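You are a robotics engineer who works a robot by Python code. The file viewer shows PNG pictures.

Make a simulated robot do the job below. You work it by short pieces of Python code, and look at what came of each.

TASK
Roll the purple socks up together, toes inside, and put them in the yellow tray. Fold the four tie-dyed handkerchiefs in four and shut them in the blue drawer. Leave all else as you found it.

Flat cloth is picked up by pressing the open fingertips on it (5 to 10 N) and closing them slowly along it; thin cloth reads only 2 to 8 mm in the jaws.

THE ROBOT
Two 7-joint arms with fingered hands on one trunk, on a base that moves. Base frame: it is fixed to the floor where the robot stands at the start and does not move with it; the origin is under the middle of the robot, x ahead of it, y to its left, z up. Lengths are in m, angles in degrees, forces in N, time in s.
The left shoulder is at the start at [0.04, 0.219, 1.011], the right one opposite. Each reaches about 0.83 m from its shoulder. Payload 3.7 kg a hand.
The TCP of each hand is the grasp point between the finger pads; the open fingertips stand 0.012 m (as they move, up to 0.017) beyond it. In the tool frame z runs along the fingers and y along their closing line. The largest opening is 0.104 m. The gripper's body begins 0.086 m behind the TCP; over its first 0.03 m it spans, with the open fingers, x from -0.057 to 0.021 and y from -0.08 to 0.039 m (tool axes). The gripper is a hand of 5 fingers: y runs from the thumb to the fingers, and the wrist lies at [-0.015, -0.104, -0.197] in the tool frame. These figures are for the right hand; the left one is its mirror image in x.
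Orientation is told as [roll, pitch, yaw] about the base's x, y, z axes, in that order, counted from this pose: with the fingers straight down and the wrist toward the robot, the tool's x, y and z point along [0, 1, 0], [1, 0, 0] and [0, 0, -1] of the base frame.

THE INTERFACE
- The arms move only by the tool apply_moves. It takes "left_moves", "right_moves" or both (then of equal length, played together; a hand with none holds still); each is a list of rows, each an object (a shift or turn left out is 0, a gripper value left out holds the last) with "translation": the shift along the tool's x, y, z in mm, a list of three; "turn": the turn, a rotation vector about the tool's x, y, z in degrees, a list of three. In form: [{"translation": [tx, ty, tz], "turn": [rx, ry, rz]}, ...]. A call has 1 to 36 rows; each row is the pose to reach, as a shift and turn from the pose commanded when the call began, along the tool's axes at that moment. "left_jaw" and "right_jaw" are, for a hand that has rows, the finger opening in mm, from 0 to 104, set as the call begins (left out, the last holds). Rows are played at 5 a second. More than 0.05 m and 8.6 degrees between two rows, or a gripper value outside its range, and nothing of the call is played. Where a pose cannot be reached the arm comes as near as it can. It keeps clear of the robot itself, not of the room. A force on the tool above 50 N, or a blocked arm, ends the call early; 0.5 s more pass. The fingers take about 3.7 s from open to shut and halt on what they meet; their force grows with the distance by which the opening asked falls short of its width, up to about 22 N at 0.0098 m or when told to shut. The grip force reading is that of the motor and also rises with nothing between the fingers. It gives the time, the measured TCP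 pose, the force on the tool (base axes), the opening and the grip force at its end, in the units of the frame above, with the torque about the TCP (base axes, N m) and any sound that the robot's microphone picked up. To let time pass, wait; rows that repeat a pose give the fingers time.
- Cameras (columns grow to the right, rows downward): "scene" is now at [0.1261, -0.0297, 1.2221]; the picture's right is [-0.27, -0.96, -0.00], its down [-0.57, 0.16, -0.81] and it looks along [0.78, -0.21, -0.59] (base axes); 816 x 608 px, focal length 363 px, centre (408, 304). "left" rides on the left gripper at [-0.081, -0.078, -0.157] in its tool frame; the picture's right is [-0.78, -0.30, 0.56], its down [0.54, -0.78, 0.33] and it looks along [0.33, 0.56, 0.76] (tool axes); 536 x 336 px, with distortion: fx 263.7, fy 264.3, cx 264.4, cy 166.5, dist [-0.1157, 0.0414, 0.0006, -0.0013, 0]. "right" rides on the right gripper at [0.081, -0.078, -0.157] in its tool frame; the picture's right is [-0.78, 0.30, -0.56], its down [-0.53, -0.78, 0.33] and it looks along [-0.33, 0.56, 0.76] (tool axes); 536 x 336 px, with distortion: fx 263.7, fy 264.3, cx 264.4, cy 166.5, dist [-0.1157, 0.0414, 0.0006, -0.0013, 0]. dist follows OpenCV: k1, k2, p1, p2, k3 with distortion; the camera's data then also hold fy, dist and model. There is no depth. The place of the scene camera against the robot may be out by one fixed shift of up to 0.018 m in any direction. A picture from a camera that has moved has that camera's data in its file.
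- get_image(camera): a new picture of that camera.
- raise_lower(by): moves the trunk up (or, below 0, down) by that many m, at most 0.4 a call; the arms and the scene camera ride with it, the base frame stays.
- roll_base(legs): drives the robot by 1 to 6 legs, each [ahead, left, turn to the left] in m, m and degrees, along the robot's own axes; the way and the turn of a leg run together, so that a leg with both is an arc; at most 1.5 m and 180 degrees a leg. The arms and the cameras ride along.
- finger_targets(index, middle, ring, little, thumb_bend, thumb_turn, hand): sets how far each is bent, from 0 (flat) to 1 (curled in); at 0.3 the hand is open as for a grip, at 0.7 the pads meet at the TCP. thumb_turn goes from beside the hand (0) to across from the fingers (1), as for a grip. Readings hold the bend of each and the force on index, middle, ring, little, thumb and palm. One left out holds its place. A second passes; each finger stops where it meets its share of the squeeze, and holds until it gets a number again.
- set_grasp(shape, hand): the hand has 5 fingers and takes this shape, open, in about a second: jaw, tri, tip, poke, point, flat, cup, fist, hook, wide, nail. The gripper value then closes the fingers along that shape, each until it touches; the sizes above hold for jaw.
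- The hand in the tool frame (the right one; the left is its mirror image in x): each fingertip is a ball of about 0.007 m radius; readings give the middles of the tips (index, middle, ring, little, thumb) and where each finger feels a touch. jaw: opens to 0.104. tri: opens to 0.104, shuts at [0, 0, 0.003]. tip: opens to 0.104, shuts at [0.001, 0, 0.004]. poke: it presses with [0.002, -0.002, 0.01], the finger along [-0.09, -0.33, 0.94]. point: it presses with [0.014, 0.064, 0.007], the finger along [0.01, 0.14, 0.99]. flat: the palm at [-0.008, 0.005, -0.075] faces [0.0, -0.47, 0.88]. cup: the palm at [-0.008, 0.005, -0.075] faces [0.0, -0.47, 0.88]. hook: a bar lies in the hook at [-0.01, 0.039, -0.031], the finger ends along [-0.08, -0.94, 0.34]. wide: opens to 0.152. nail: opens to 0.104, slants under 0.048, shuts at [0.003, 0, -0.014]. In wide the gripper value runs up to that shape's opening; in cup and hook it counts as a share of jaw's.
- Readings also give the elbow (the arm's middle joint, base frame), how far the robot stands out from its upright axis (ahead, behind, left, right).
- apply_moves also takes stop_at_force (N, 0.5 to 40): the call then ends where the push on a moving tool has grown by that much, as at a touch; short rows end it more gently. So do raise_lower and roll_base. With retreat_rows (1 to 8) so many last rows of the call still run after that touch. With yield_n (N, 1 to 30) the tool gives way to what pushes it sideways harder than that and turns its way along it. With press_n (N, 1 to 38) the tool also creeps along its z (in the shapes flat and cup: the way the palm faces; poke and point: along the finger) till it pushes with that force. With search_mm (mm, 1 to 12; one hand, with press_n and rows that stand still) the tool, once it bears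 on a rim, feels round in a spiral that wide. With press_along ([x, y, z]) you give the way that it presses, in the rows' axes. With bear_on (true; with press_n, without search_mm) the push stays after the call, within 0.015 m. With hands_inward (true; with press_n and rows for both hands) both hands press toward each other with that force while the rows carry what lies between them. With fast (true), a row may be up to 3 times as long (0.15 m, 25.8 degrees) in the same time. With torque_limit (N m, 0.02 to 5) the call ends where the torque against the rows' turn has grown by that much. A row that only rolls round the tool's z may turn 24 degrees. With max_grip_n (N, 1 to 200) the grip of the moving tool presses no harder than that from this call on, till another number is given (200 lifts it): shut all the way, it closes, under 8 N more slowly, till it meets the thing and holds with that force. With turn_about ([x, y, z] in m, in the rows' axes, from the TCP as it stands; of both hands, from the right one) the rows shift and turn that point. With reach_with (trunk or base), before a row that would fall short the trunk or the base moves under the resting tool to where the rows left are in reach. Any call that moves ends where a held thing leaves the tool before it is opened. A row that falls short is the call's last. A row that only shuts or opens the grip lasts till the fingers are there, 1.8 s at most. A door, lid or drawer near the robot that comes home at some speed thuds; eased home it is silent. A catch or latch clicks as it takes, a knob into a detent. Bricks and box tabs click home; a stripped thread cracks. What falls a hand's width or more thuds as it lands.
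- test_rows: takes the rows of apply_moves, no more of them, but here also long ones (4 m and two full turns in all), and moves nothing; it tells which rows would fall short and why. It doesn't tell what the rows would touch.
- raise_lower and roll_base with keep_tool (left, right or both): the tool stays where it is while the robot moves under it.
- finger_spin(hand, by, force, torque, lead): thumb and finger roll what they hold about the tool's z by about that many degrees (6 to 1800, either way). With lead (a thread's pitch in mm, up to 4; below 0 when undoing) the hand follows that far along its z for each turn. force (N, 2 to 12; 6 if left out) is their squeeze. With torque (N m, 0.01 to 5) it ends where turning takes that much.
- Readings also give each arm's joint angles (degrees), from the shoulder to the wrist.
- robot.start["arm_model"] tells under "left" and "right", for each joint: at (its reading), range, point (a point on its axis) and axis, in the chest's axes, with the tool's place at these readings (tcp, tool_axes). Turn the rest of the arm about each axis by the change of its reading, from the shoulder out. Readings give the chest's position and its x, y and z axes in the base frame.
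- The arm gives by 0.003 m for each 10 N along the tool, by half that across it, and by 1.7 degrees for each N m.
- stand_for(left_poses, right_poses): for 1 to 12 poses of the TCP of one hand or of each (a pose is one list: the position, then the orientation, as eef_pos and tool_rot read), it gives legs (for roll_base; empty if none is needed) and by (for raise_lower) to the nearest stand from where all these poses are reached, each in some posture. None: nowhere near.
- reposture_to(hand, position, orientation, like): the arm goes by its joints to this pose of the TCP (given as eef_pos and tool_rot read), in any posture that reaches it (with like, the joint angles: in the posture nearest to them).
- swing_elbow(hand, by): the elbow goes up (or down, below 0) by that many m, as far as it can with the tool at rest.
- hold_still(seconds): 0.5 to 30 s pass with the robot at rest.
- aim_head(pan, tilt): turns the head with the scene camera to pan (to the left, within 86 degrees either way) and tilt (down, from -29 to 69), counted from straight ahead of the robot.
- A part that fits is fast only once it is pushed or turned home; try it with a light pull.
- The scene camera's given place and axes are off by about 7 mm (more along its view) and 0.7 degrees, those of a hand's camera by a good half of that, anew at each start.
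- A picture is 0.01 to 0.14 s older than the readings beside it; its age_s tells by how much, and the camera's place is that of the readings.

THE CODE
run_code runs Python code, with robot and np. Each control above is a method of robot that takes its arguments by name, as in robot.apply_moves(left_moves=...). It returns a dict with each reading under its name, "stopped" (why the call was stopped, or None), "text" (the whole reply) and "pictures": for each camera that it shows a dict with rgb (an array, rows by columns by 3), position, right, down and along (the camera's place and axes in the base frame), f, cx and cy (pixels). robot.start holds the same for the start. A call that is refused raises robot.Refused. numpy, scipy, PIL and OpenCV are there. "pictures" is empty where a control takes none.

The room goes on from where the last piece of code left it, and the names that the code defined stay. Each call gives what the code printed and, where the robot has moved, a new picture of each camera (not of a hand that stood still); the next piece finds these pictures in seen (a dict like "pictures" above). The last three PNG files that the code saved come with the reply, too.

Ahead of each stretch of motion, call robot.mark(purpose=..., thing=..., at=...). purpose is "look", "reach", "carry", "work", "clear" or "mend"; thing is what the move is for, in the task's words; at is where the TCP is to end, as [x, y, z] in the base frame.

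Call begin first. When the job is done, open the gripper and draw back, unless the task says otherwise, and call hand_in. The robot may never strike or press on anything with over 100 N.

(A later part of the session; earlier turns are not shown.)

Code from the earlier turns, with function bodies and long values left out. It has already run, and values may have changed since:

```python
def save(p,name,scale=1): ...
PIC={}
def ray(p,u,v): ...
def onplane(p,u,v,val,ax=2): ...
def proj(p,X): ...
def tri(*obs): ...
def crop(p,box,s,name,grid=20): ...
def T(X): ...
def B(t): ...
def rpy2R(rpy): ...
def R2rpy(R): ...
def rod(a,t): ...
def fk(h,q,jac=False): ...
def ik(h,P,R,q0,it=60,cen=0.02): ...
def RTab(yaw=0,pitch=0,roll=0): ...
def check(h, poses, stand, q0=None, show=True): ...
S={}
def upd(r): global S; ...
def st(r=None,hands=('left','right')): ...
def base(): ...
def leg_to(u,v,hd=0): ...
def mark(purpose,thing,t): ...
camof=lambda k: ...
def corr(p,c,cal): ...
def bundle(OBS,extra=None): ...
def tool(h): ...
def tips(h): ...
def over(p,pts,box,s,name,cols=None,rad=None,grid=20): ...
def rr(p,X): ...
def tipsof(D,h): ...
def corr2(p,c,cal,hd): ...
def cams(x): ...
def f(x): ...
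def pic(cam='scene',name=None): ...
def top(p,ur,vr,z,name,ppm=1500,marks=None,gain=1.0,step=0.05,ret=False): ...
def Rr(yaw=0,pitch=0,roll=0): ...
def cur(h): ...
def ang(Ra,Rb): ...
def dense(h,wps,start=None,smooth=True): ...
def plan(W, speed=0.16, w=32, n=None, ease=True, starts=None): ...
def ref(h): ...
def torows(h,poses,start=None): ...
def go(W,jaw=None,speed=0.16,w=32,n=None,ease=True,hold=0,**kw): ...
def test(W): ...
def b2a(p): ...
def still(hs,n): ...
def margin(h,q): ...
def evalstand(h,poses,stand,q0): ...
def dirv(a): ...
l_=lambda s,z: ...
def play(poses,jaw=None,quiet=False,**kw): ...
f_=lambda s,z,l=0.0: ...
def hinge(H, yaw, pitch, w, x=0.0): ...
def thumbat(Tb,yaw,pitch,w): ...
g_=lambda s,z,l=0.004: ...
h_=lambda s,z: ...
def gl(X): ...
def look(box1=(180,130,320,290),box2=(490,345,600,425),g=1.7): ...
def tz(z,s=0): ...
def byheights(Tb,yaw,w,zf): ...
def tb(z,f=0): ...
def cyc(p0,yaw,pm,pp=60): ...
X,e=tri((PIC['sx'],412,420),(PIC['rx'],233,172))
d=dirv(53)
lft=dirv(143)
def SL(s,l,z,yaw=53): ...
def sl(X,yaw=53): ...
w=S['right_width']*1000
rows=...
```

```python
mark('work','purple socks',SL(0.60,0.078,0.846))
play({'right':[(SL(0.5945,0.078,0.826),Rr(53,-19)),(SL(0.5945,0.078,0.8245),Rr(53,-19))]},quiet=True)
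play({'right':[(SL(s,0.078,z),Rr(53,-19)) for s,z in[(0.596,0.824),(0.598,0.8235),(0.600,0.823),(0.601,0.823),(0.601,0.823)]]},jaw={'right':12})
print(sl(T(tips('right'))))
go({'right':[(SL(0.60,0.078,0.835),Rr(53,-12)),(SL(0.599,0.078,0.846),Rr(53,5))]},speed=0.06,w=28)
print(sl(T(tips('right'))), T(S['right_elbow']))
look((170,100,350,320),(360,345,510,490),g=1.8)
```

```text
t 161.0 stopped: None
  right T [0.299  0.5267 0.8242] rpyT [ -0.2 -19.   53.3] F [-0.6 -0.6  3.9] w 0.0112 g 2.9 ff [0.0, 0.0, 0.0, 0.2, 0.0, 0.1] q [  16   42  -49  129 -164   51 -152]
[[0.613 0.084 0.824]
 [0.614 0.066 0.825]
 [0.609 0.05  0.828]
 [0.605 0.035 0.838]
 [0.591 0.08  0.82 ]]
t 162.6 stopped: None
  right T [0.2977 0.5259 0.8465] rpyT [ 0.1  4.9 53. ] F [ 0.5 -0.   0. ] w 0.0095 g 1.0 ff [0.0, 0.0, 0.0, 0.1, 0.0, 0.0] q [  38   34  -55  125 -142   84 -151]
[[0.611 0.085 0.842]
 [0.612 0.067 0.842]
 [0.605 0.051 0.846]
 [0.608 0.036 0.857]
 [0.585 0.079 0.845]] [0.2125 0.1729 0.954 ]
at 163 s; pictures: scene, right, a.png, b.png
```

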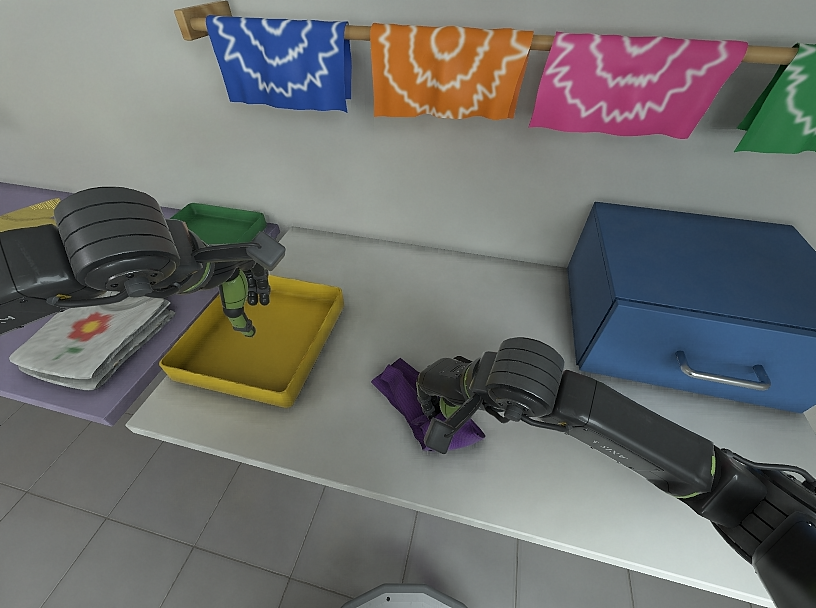

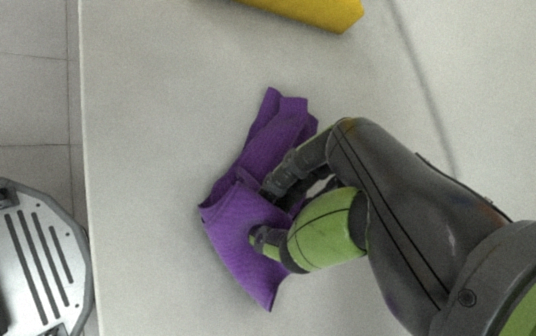

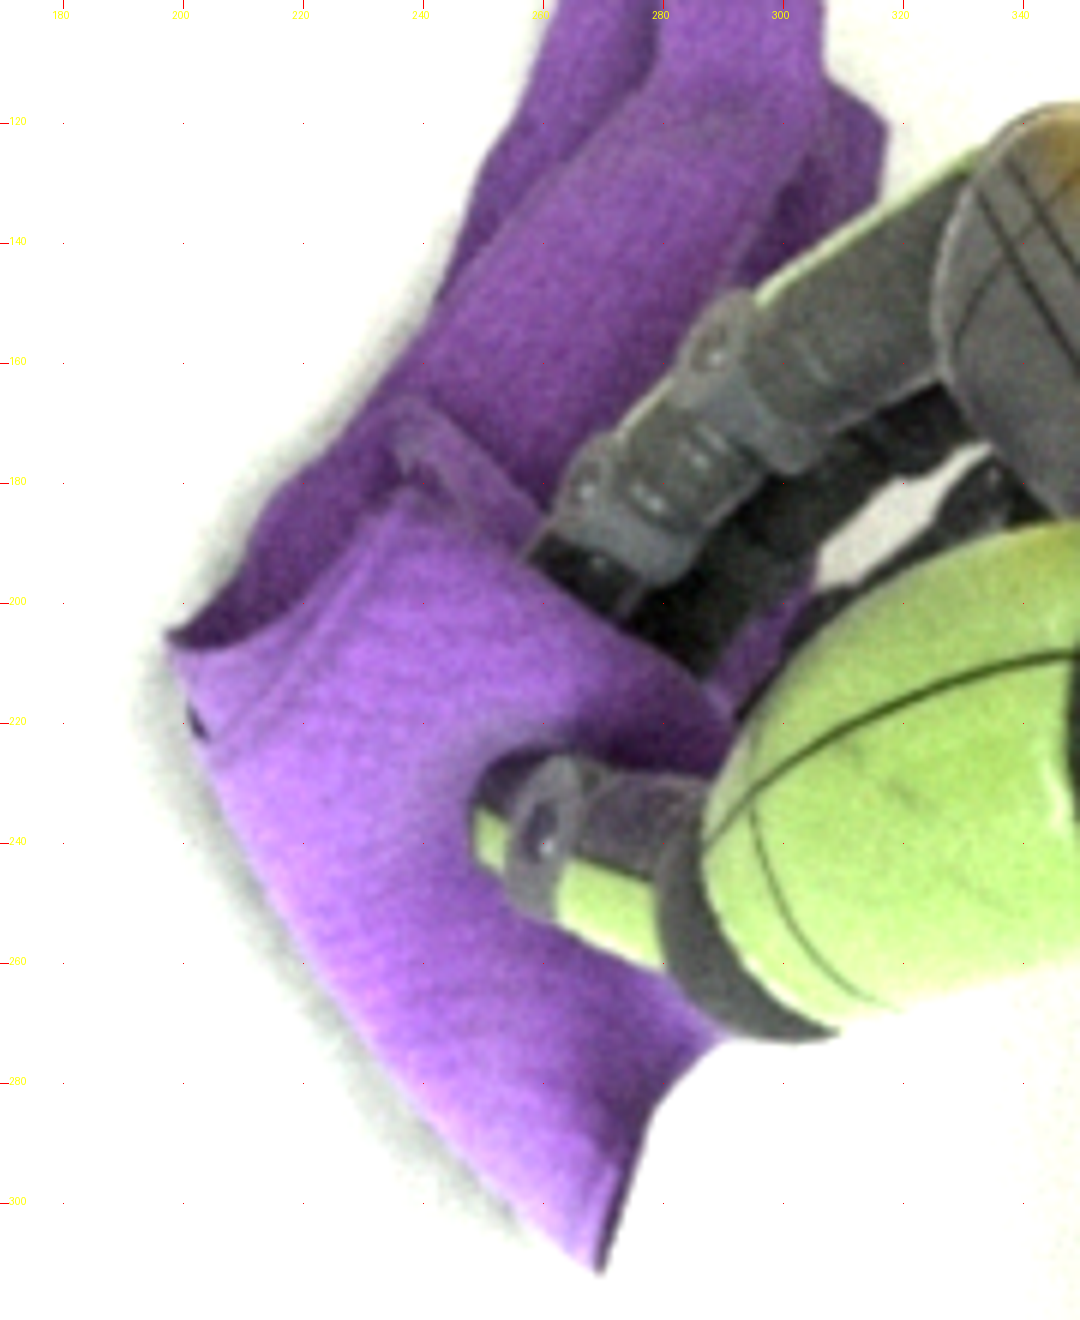

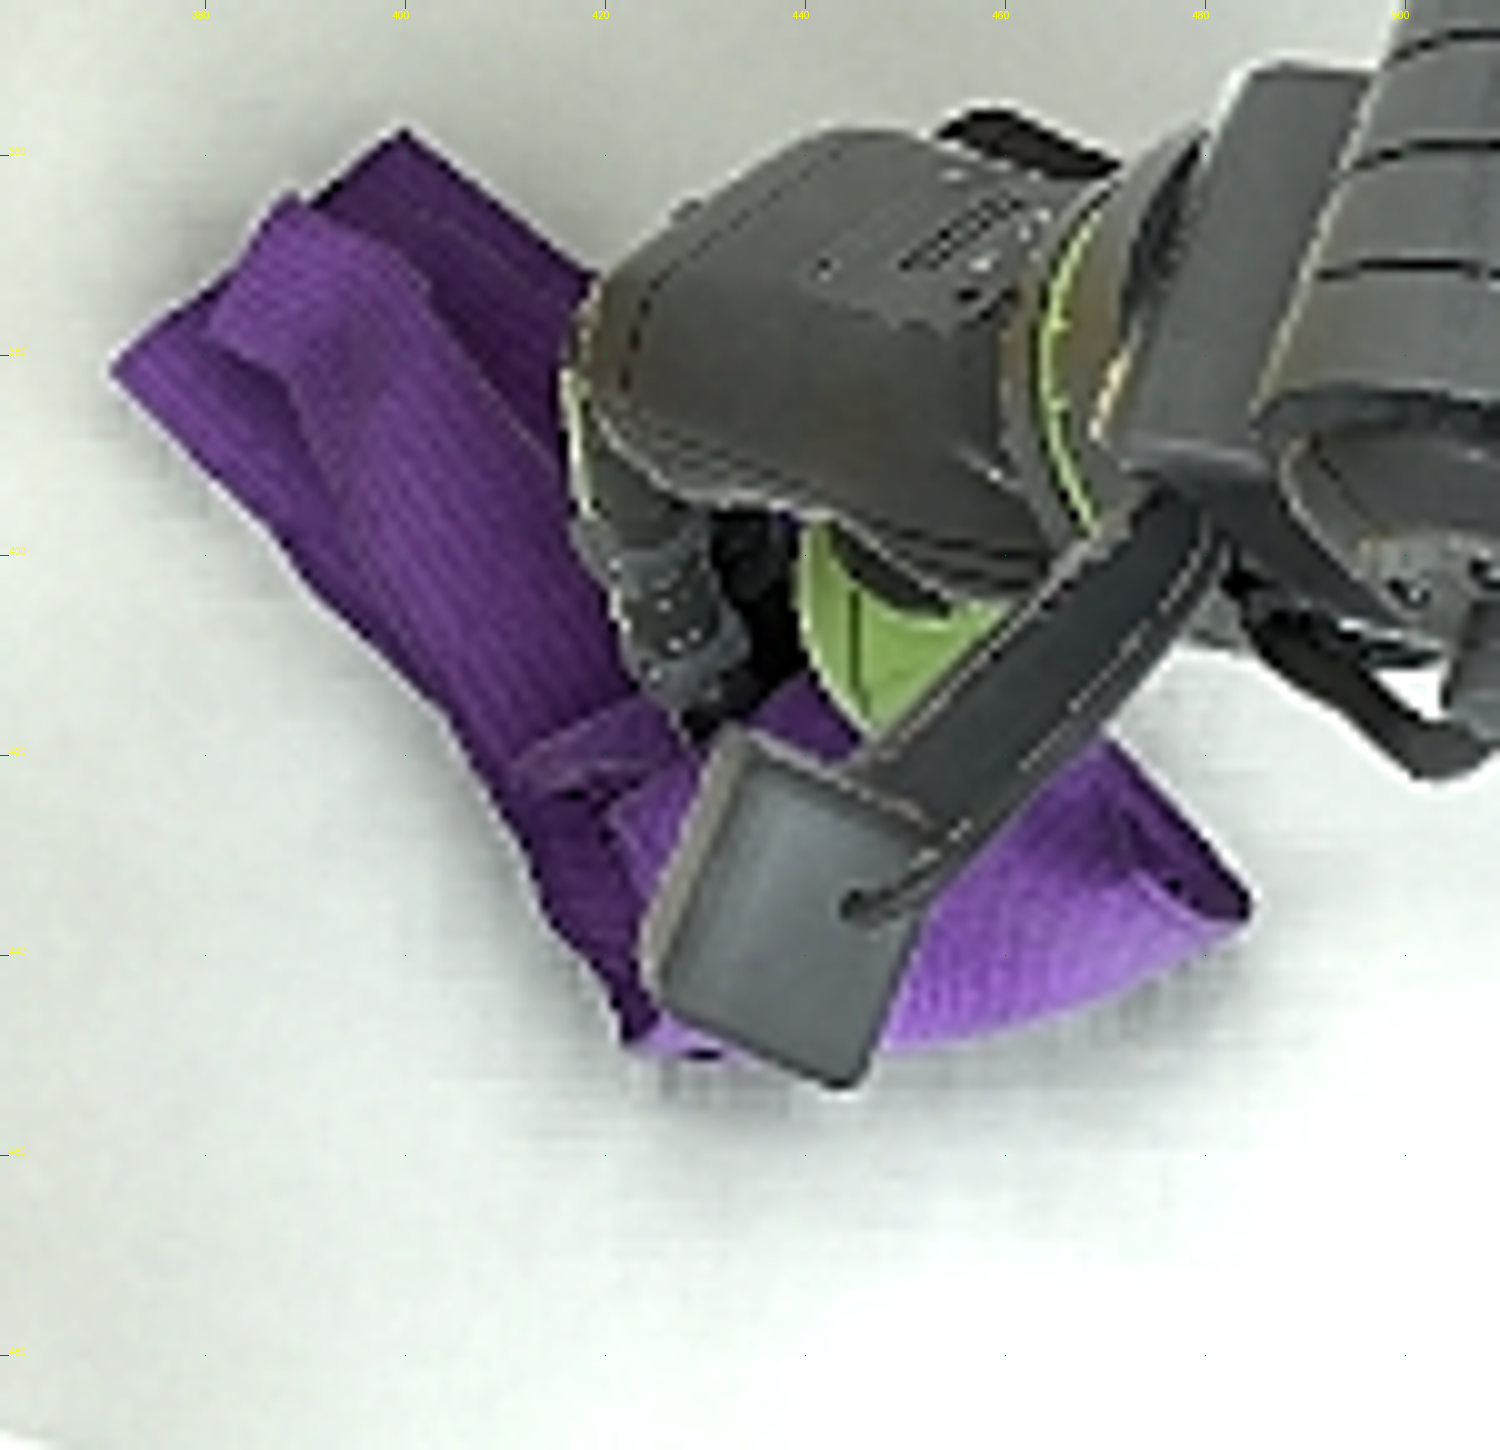

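```python
mark('work','purple socks',SL(0.612,0.078,0.848))
W={'right':[(SL(0.603,0.078,0.853),Rr(53,32)),(SL(0.612,0.078,0.850),Rr(53,60))]}
test(W)
go(W,speed=0.06,w=28)
print(sl(T(tips('right'))), T(S['right_elbow']))
look((170,100,350,320),(360,345,510,490),g=2.2)
```

```text
every row is in reach
right fingertips at the last pose, as now bent (base frame): [[0.48, 0.393, 0.838], [0.489, 0.379, 0.837], [0.497, 0.364, 0.844], [0.515, 0.357, 0.849], [0.472, 0.381, 0.862]]
t 165.6 stopped: None
  right T [0.3052 0.536  0.8505] rpyT [-0.3 60.  52.9] F [ 0.4 -0.2 -0.2] w 0.0095 g 0.6 ff [0.0, 0.0, 0.0, 0.0, 0.0, 0.0] q [  76    7  -92   70  -92  103 -155]
[[0.614 0.085 0.839]
 [0.615 0.067 0.838]
 [0.615 0.051 0.845]
 [0.626 0.036 0.85 ]
 [0.602 0.079 0.861]] [0.3051 0.3417 1.087 ]
at 166 s; pictures: scene, right, a.png, b.png
```

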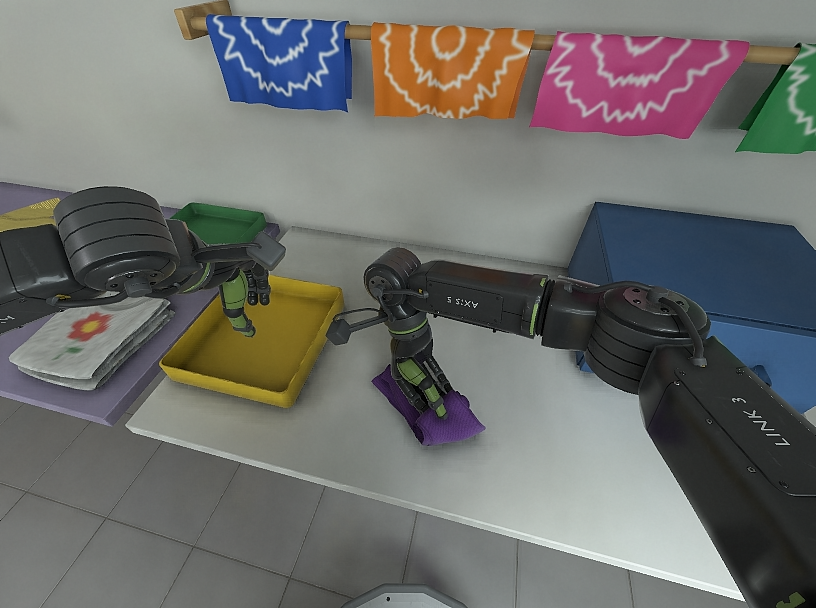

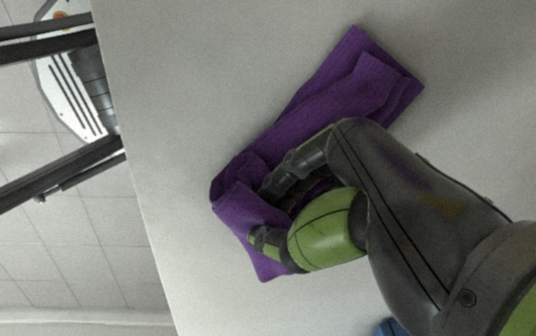

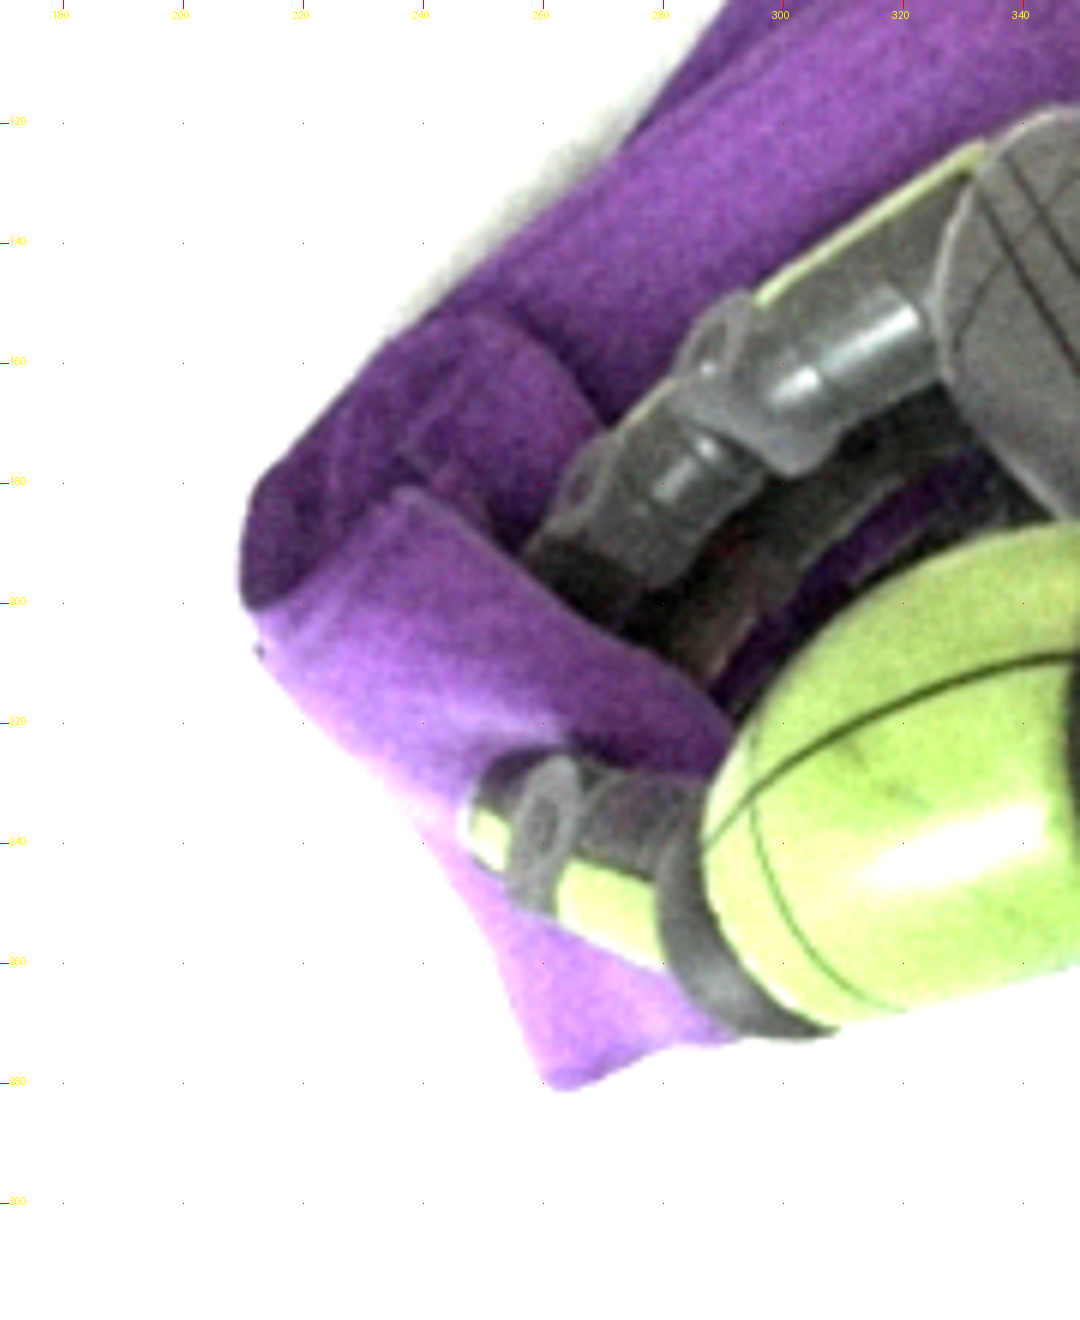

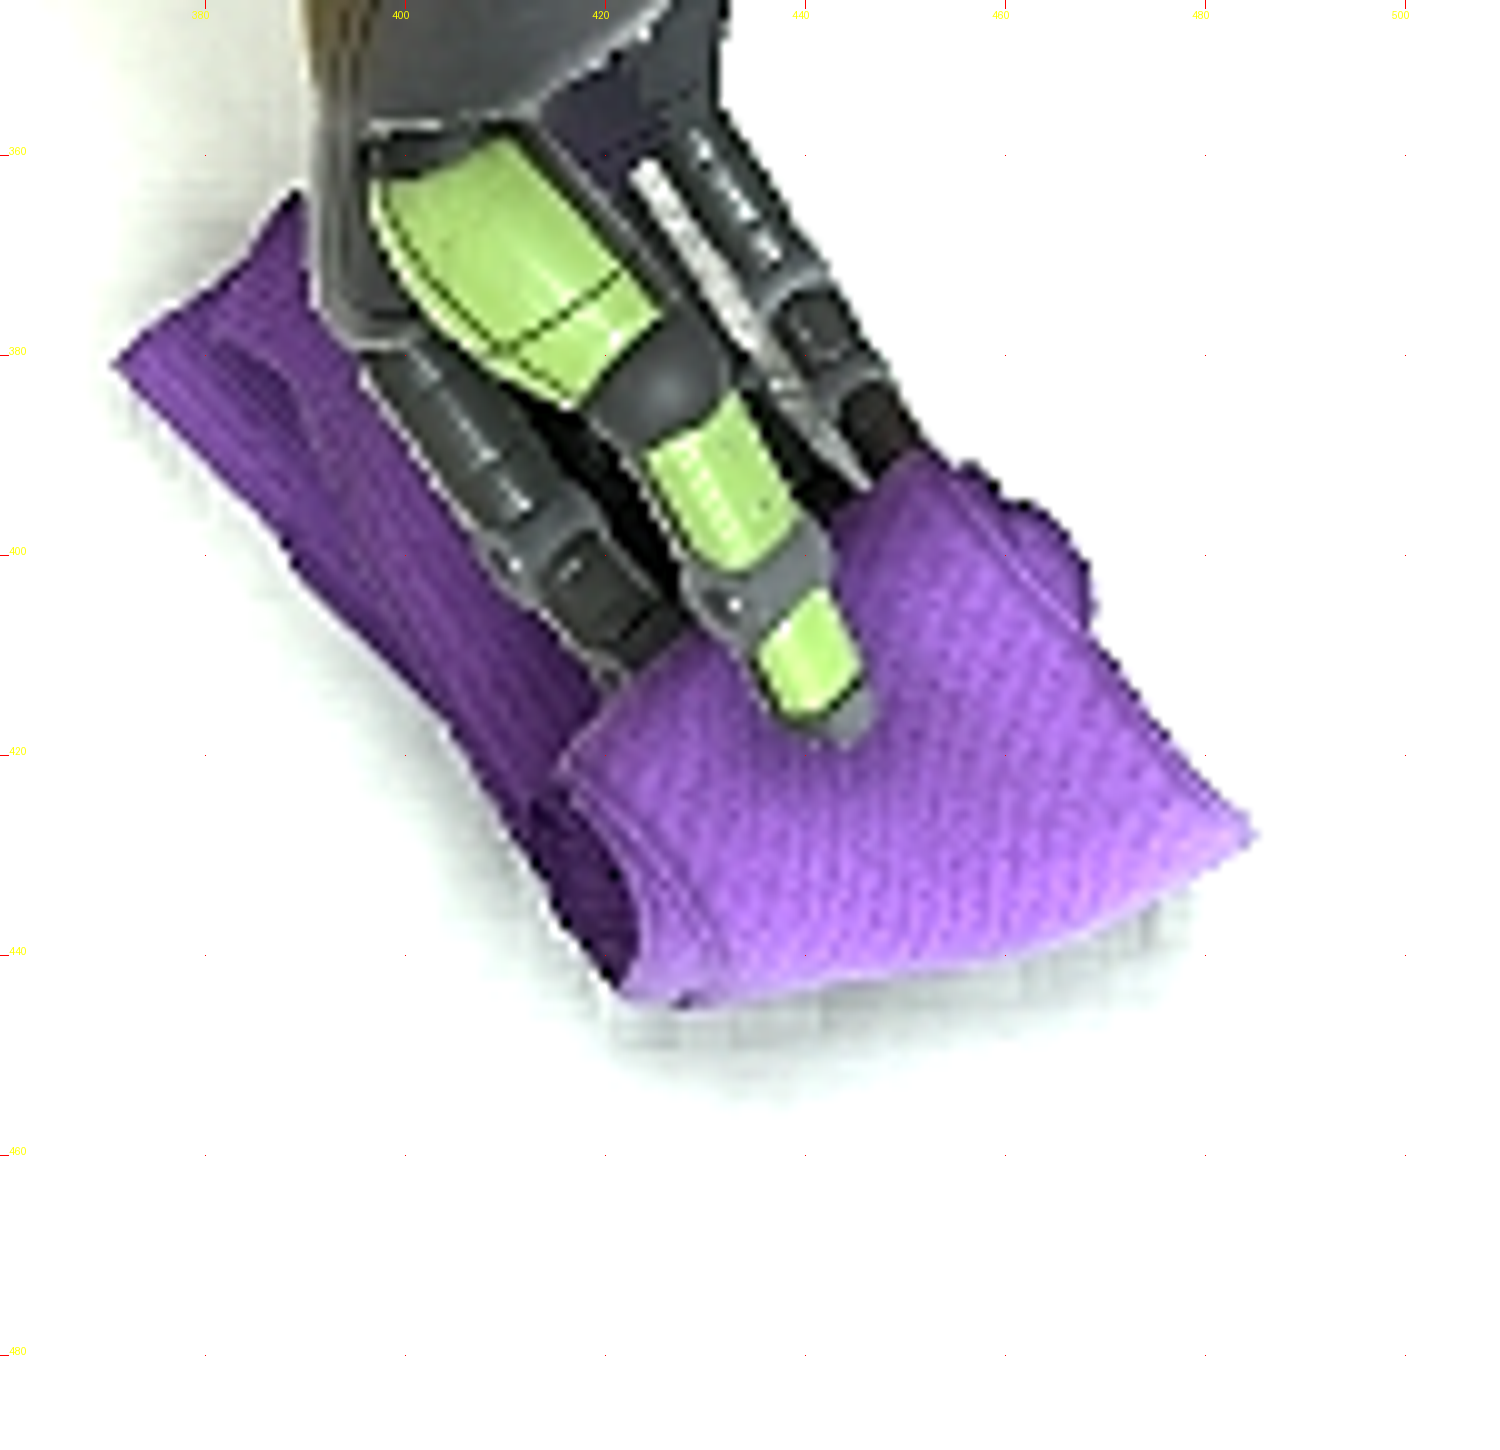

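```python
mark('work','purple socks',SL(0.602,0.078,0.840))
W={'right':[(SL(0.601,0.078,0.856),Rr(53,63)),(SL(0.587,0.078,0.853),Rr(53,65)),(SL(0.588,0.078,0.846),Rr(53,65)),(SL(0.603,0.078,0.8395),Rr(53,64))]}
test(W)
go(W,speed=0.045,w=28)
print(sl(T(tips('right'))), T(S['right_elbow']))
look((170,100,350,320),(360,345,510,490),g=2.2)
```

```text
every row is in reach
right fingertips at the last pose, as now bent (base frame): [[0.471, 0.387, 0.828], [0.48, 0.373, 0.826], [0.489, 0.359, 0.834], [0.508, 0.352, 0.838], [0.465, 0.377, 0.852]]
t 167.7 stopped: None
  right T [0.3    0.529  0.8396] rpyT [ 0.1 64.3 53.1] F [ 0.6 -0.9 -0.2] w 0.0095 g 0.4 ff [0.1, 0.0, 0.0, 0.0, 0.1, 0.1] q [  77    5  -97   66  -88  102 -157]
[[0.604 0.085 0.828]
 [0.604 0.068 0.827]
 [0.606 0.051 0.834]
 [0.617 0.036 0.837]
 [0.594 0.079 0.851]] [0.3032 0.3516 1.0881]
at 168 s; pictures: scene, right, a.png, b.png
```

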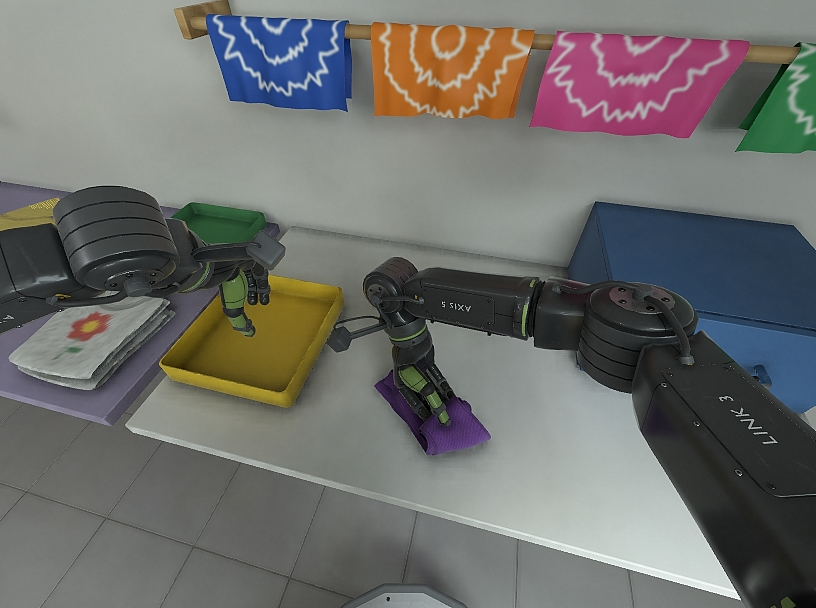

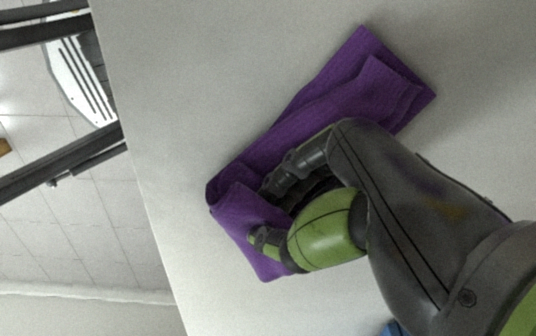

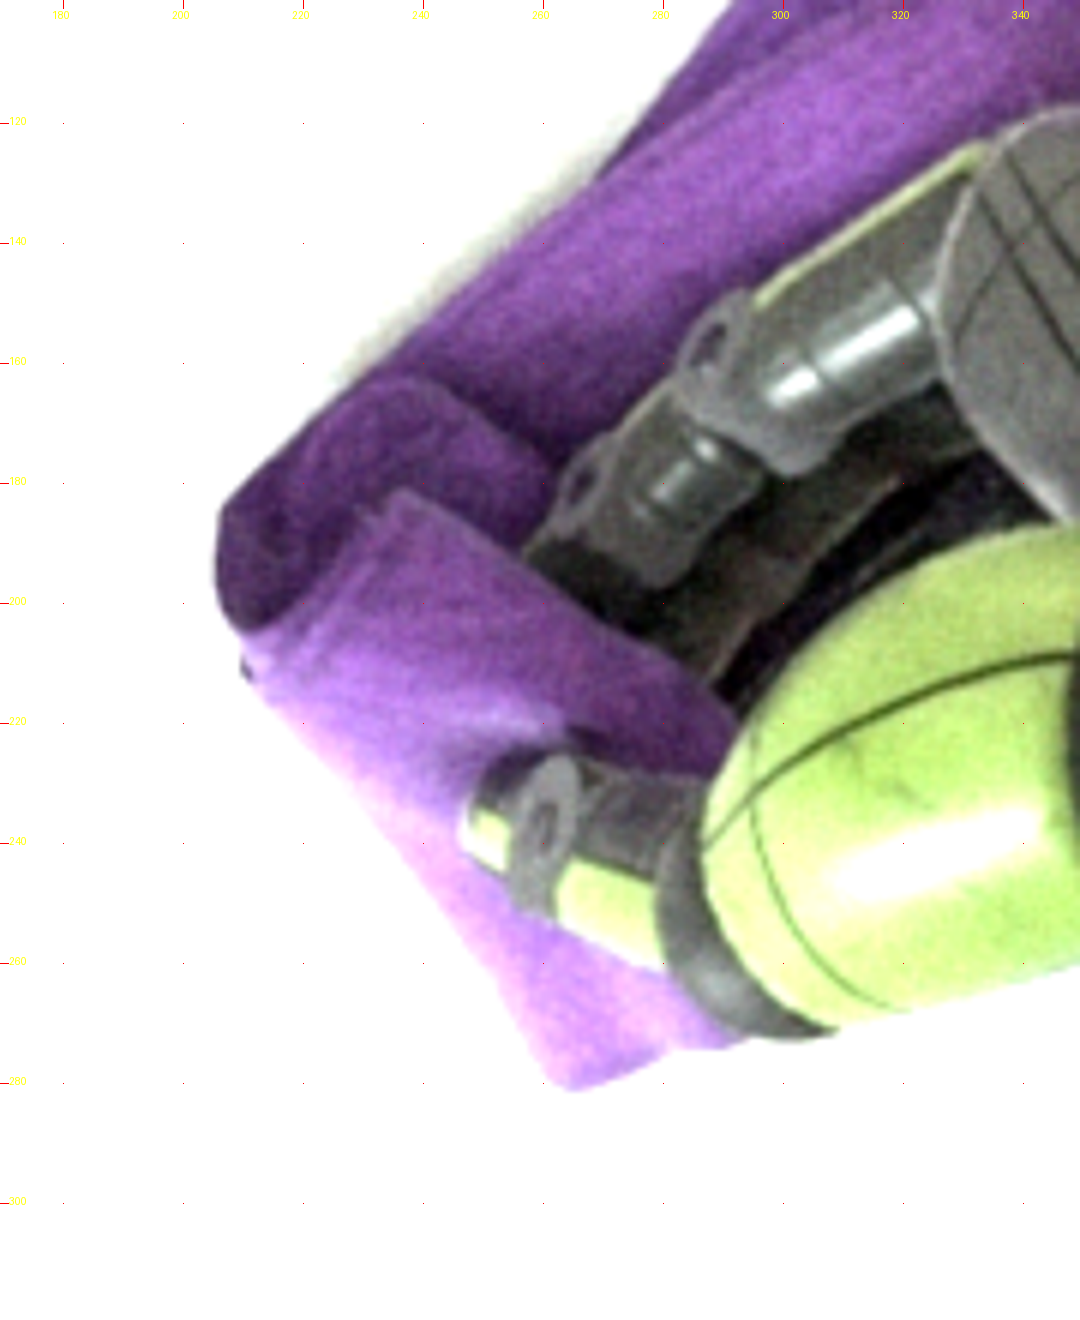

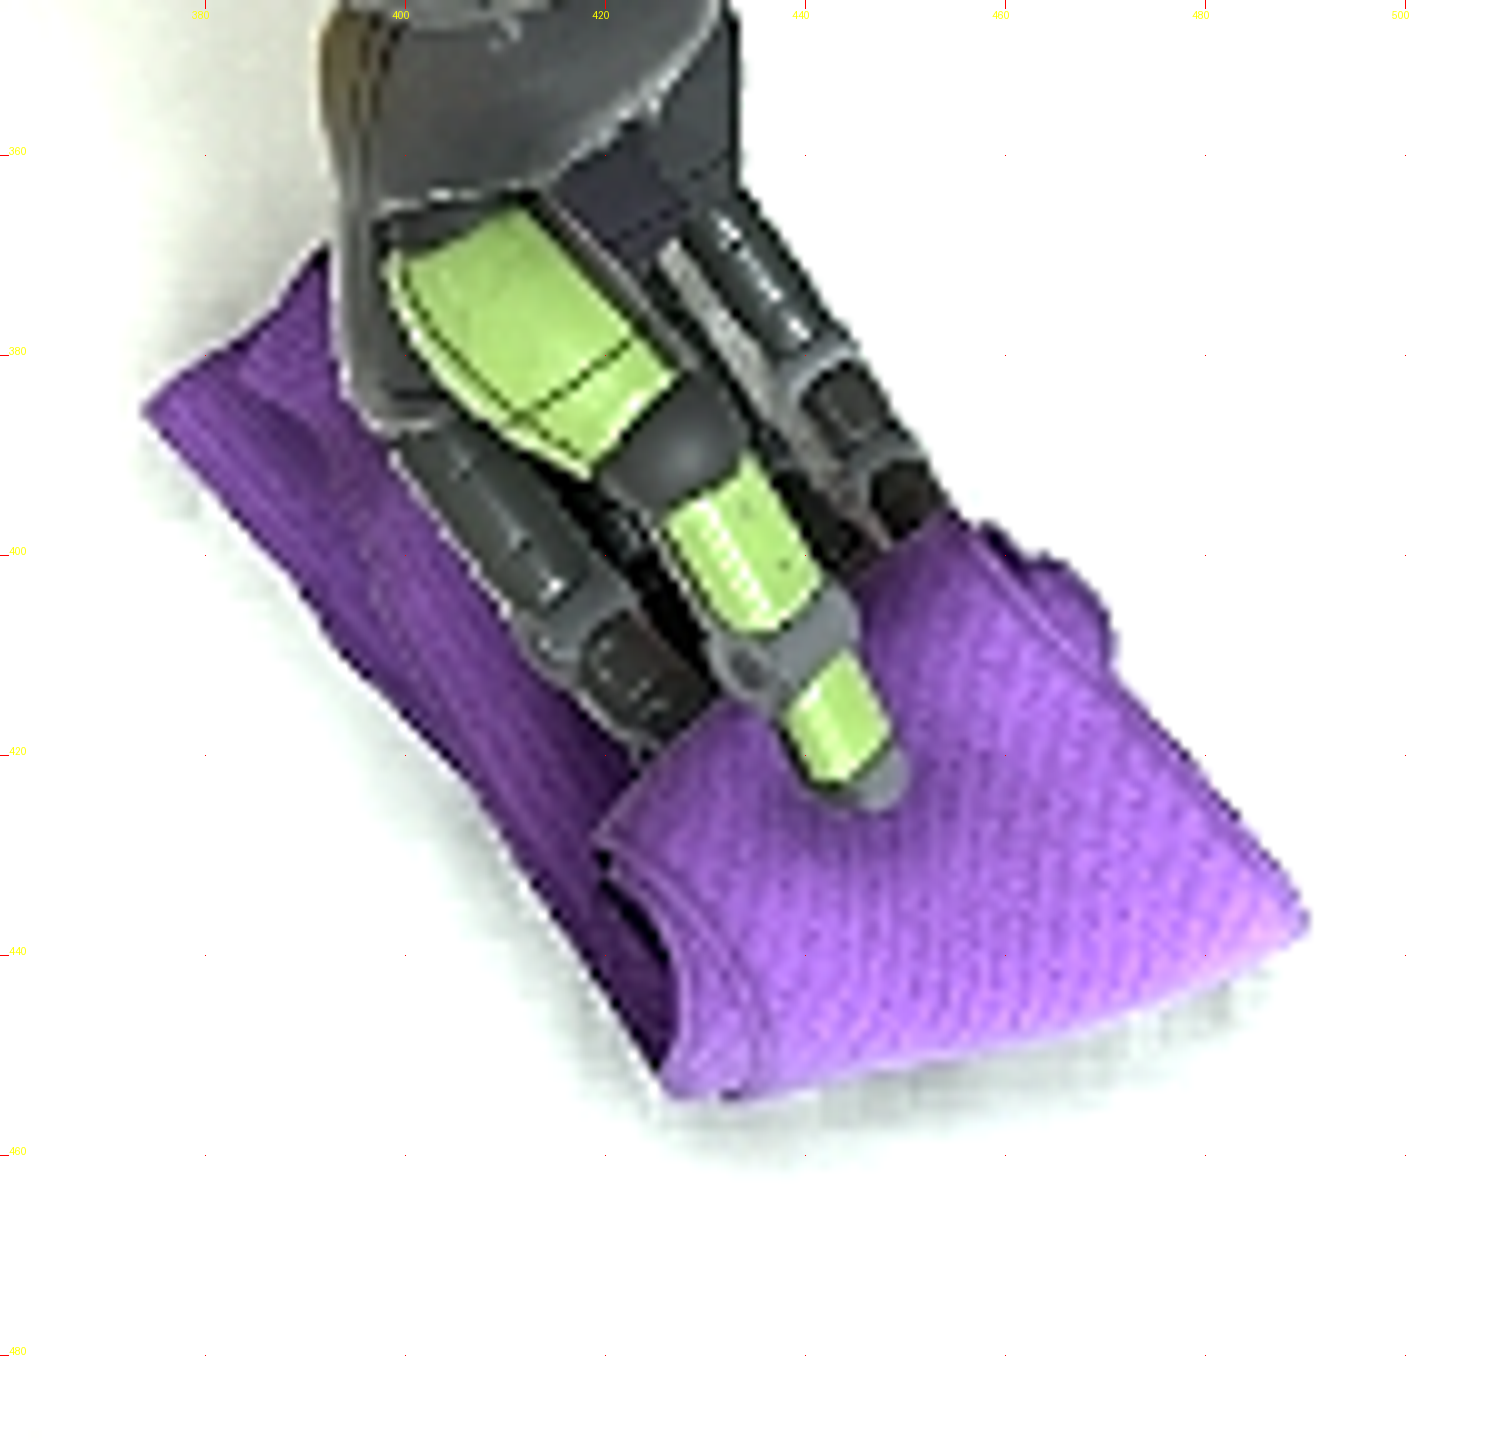

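```python
mark('work','purple socks',SL(0.638,0.078,0.837))
rows=[thumbat(SL(s,0.078,z),53,p_,w) for s,z,p_,w in[(0.596,0.850,57,12),(0.599,0.848,49,15),(0.602,0.846,41,18)]]
play({'right':rows},jaw={'right':19})
rows=[thumbat(SL(s,0.078,z),53,p_,w) for s,z,p_,w in[(0.605,0.844,33,23),(0.607,0.842,25,28),(0.609,0.840,17,33),(0.610,0.838,10,38),(0.610,0.837,4,42),(0.610,0.836,0,44)]]
play({'right':rows},jaw={'right':46})
print(sl(T(tips('right'))), T(S['right_elbow']))
look((170,100,350,320),(360,345,510,490),g=2.0)
```

```text
t 168.9 stopped: None
  right T [0.3086 0.5398 0.838 ] rpyT [-0.2 40.8 53.1] F [ 0.7 -0.6 -0.4] w 0.0199 g 0.1 ff [0.0, 0.1, 0.0, 0.0, 0.1, 0.0] q [  79   18  -94   90  -99   86 -147]
t 170.7 stopped: None
  right T [0.3225 0.5583 0.8394] rpyT [-0.3 -0.1 53. ] F [-0.2 -0.5  0.5] w 0.0459 g 0.1 ff [0.0, 0.0, 0.0, 0.1, 0.0, 0.0] q [  70   38  -93  119 -140   60 -127]
[[0.67  0.084 0.835]
 [0.67  0.068 0.835]
 [0.67  0.051 0.84 ]
 [0.674 0.036 0.852]
 [0.609 0.079 0.837]] [0.2838 0.174  1.071 ]
at 171 s; pictures: scene, right, a.png, b.png
```

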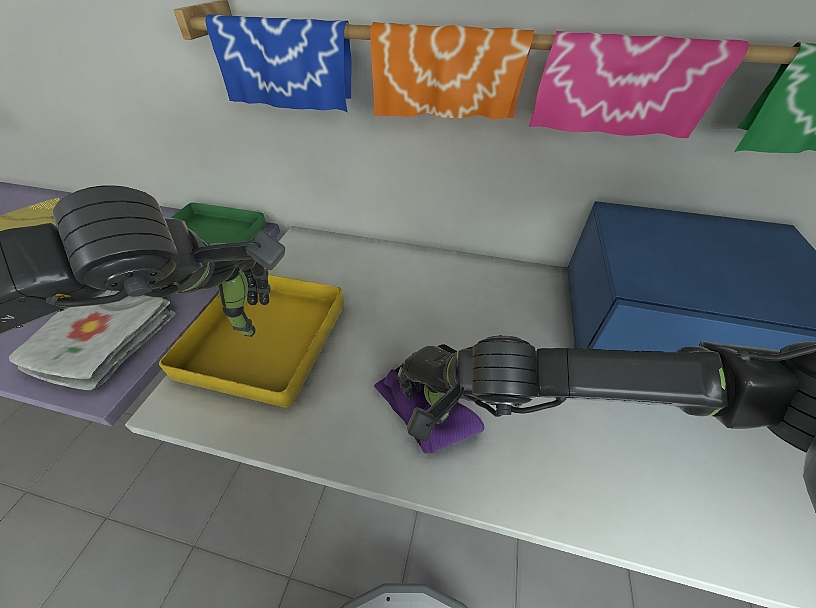

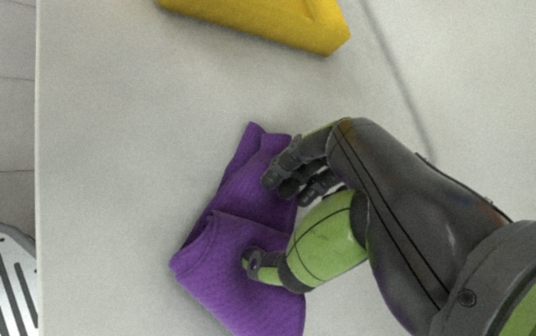

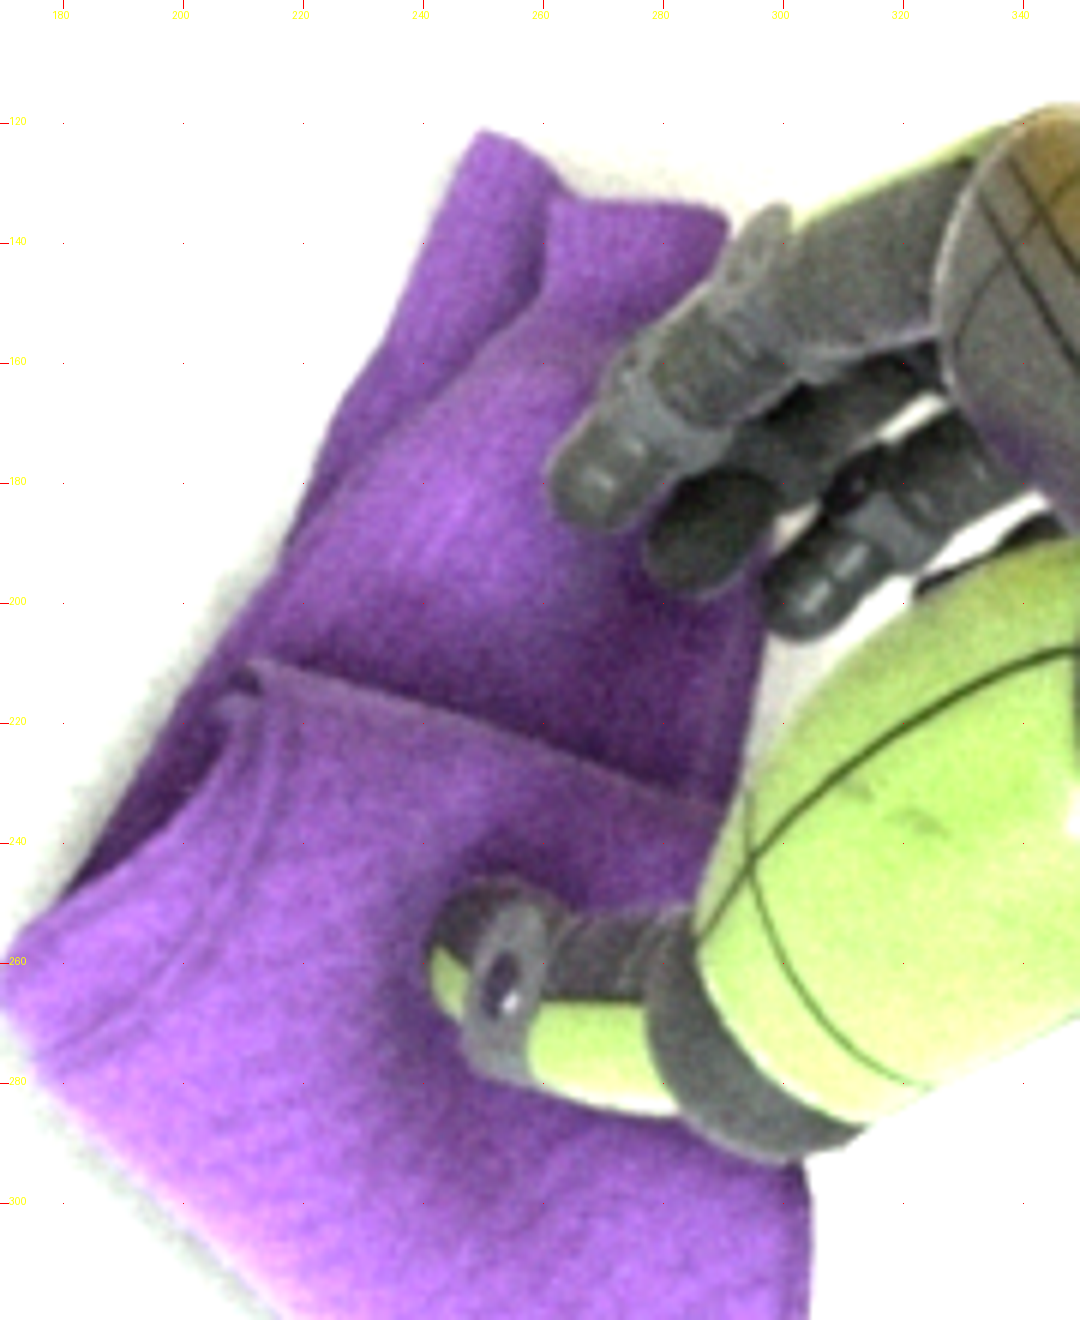

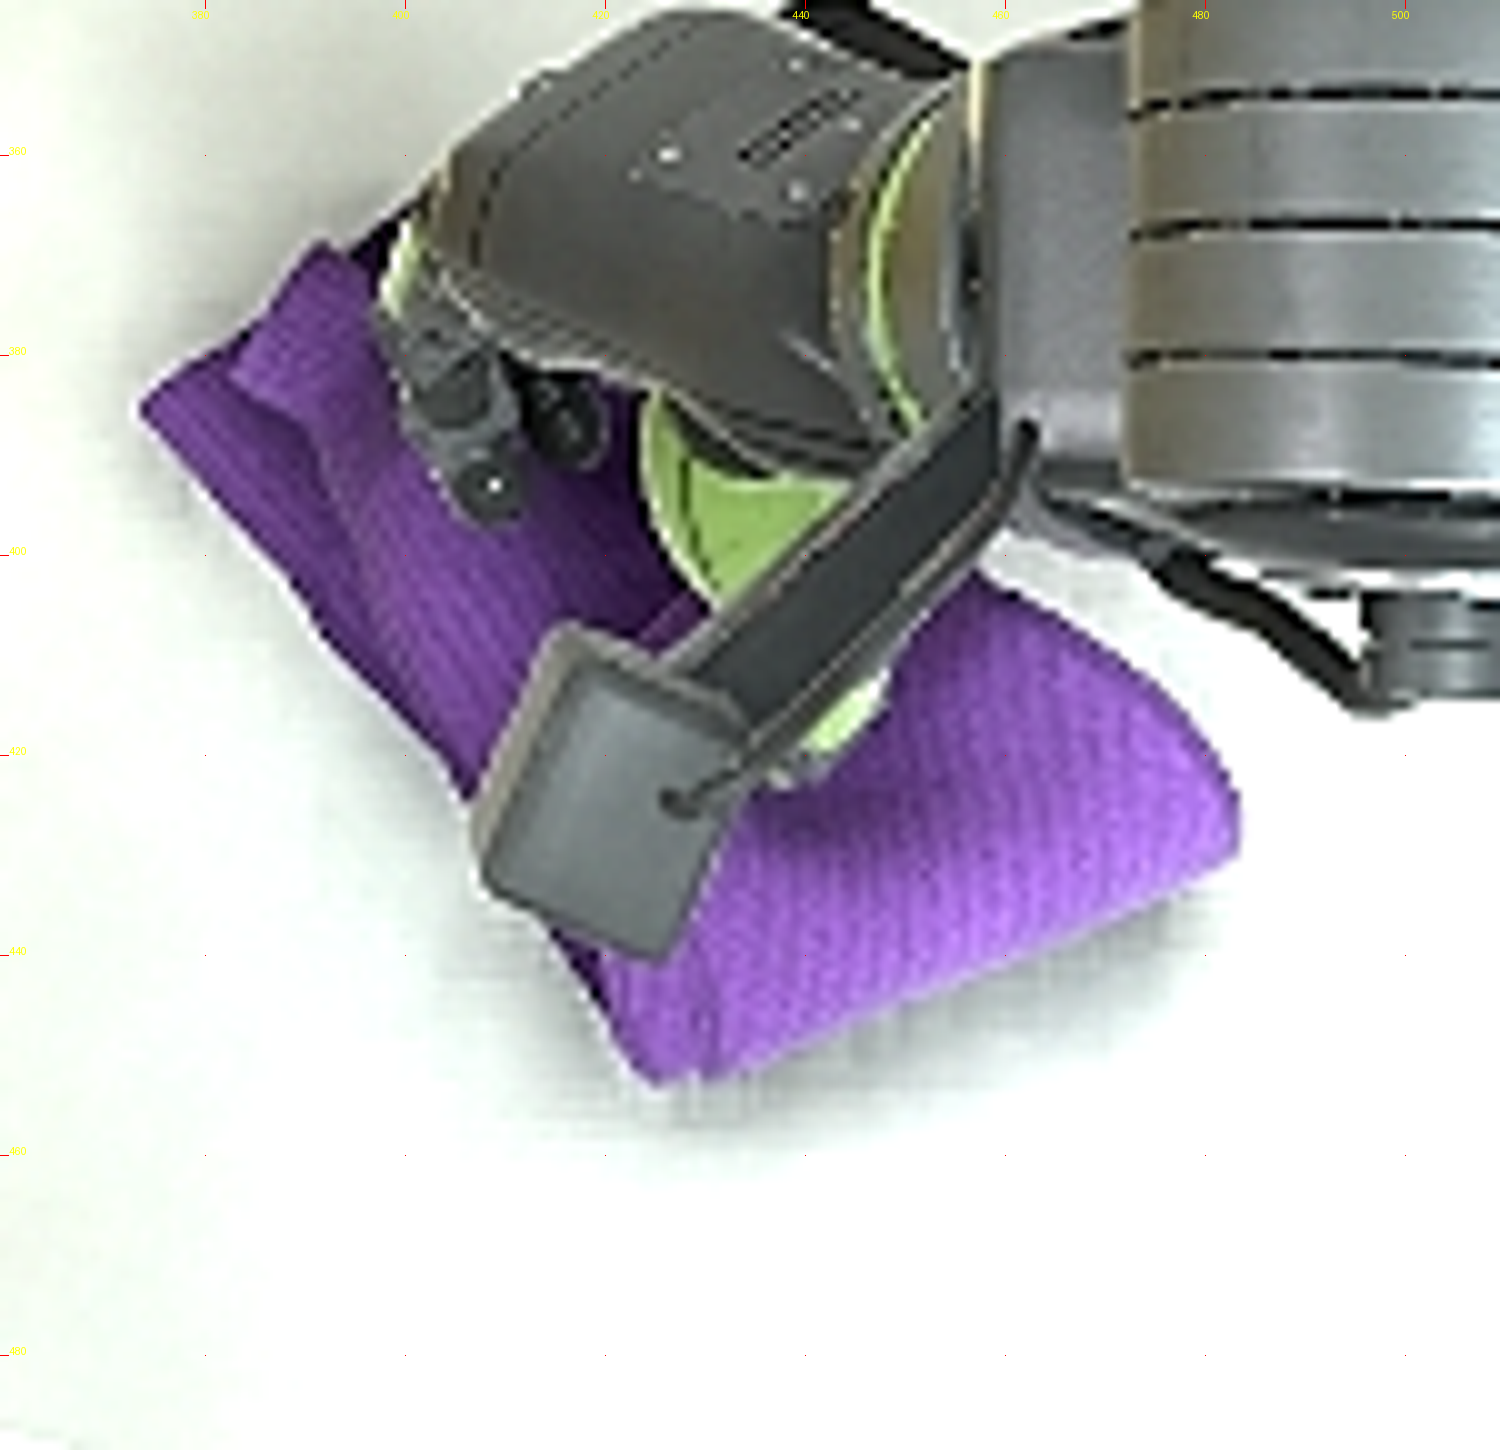

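```python
mark('reach','purple socks',SL(0.578,0.076,0.865))
rows=[thumbat(SL(s,l,z),53,p_,w) for s,l,z,p_,w in[(0.610,0.078,0.846,-2,51),(0.608,0.078,0.857,-4,56),(0.598,0.078,0.865,-7,62),(0.582,0.077,0.867,-10,67),(0.564,0.076,0.865,-13,70),(0.548,0.075,0.860,-16,70),(0.539,0.074,0.853,-18,70),(0.536,0.074,0.848,-19,70)]]
play({'right':rows},jaw={'right':70})
print(sl(T(tips('right'))), T(S['right_elbow']))
look((170,100,350,320),(360,345,510,490),g=2.0)
```

```text
t 172.9 stopped: None
  right T [0.2865 0.5036 0.8651] rpyT [  0.1 -18.9  53.1] F [-0.7  0.2  0.1] w 0.0701 g 0.0 ff [0.0, 0.1, 0.0, 0.0, 0.1, 0.0] q [  30   54  -61  138 -163   52 -137]
[[0.616 0.08  0.875]
 [0.616 0.064 0.875]
 [0.615 0.046 0.879]
 [0.61  0.033 0.891]
 [0.534 0.075 0.847]] [0.1656 0.0737 0.9931]
at 173 s; pictures: scene, right, a.png, b.png
```

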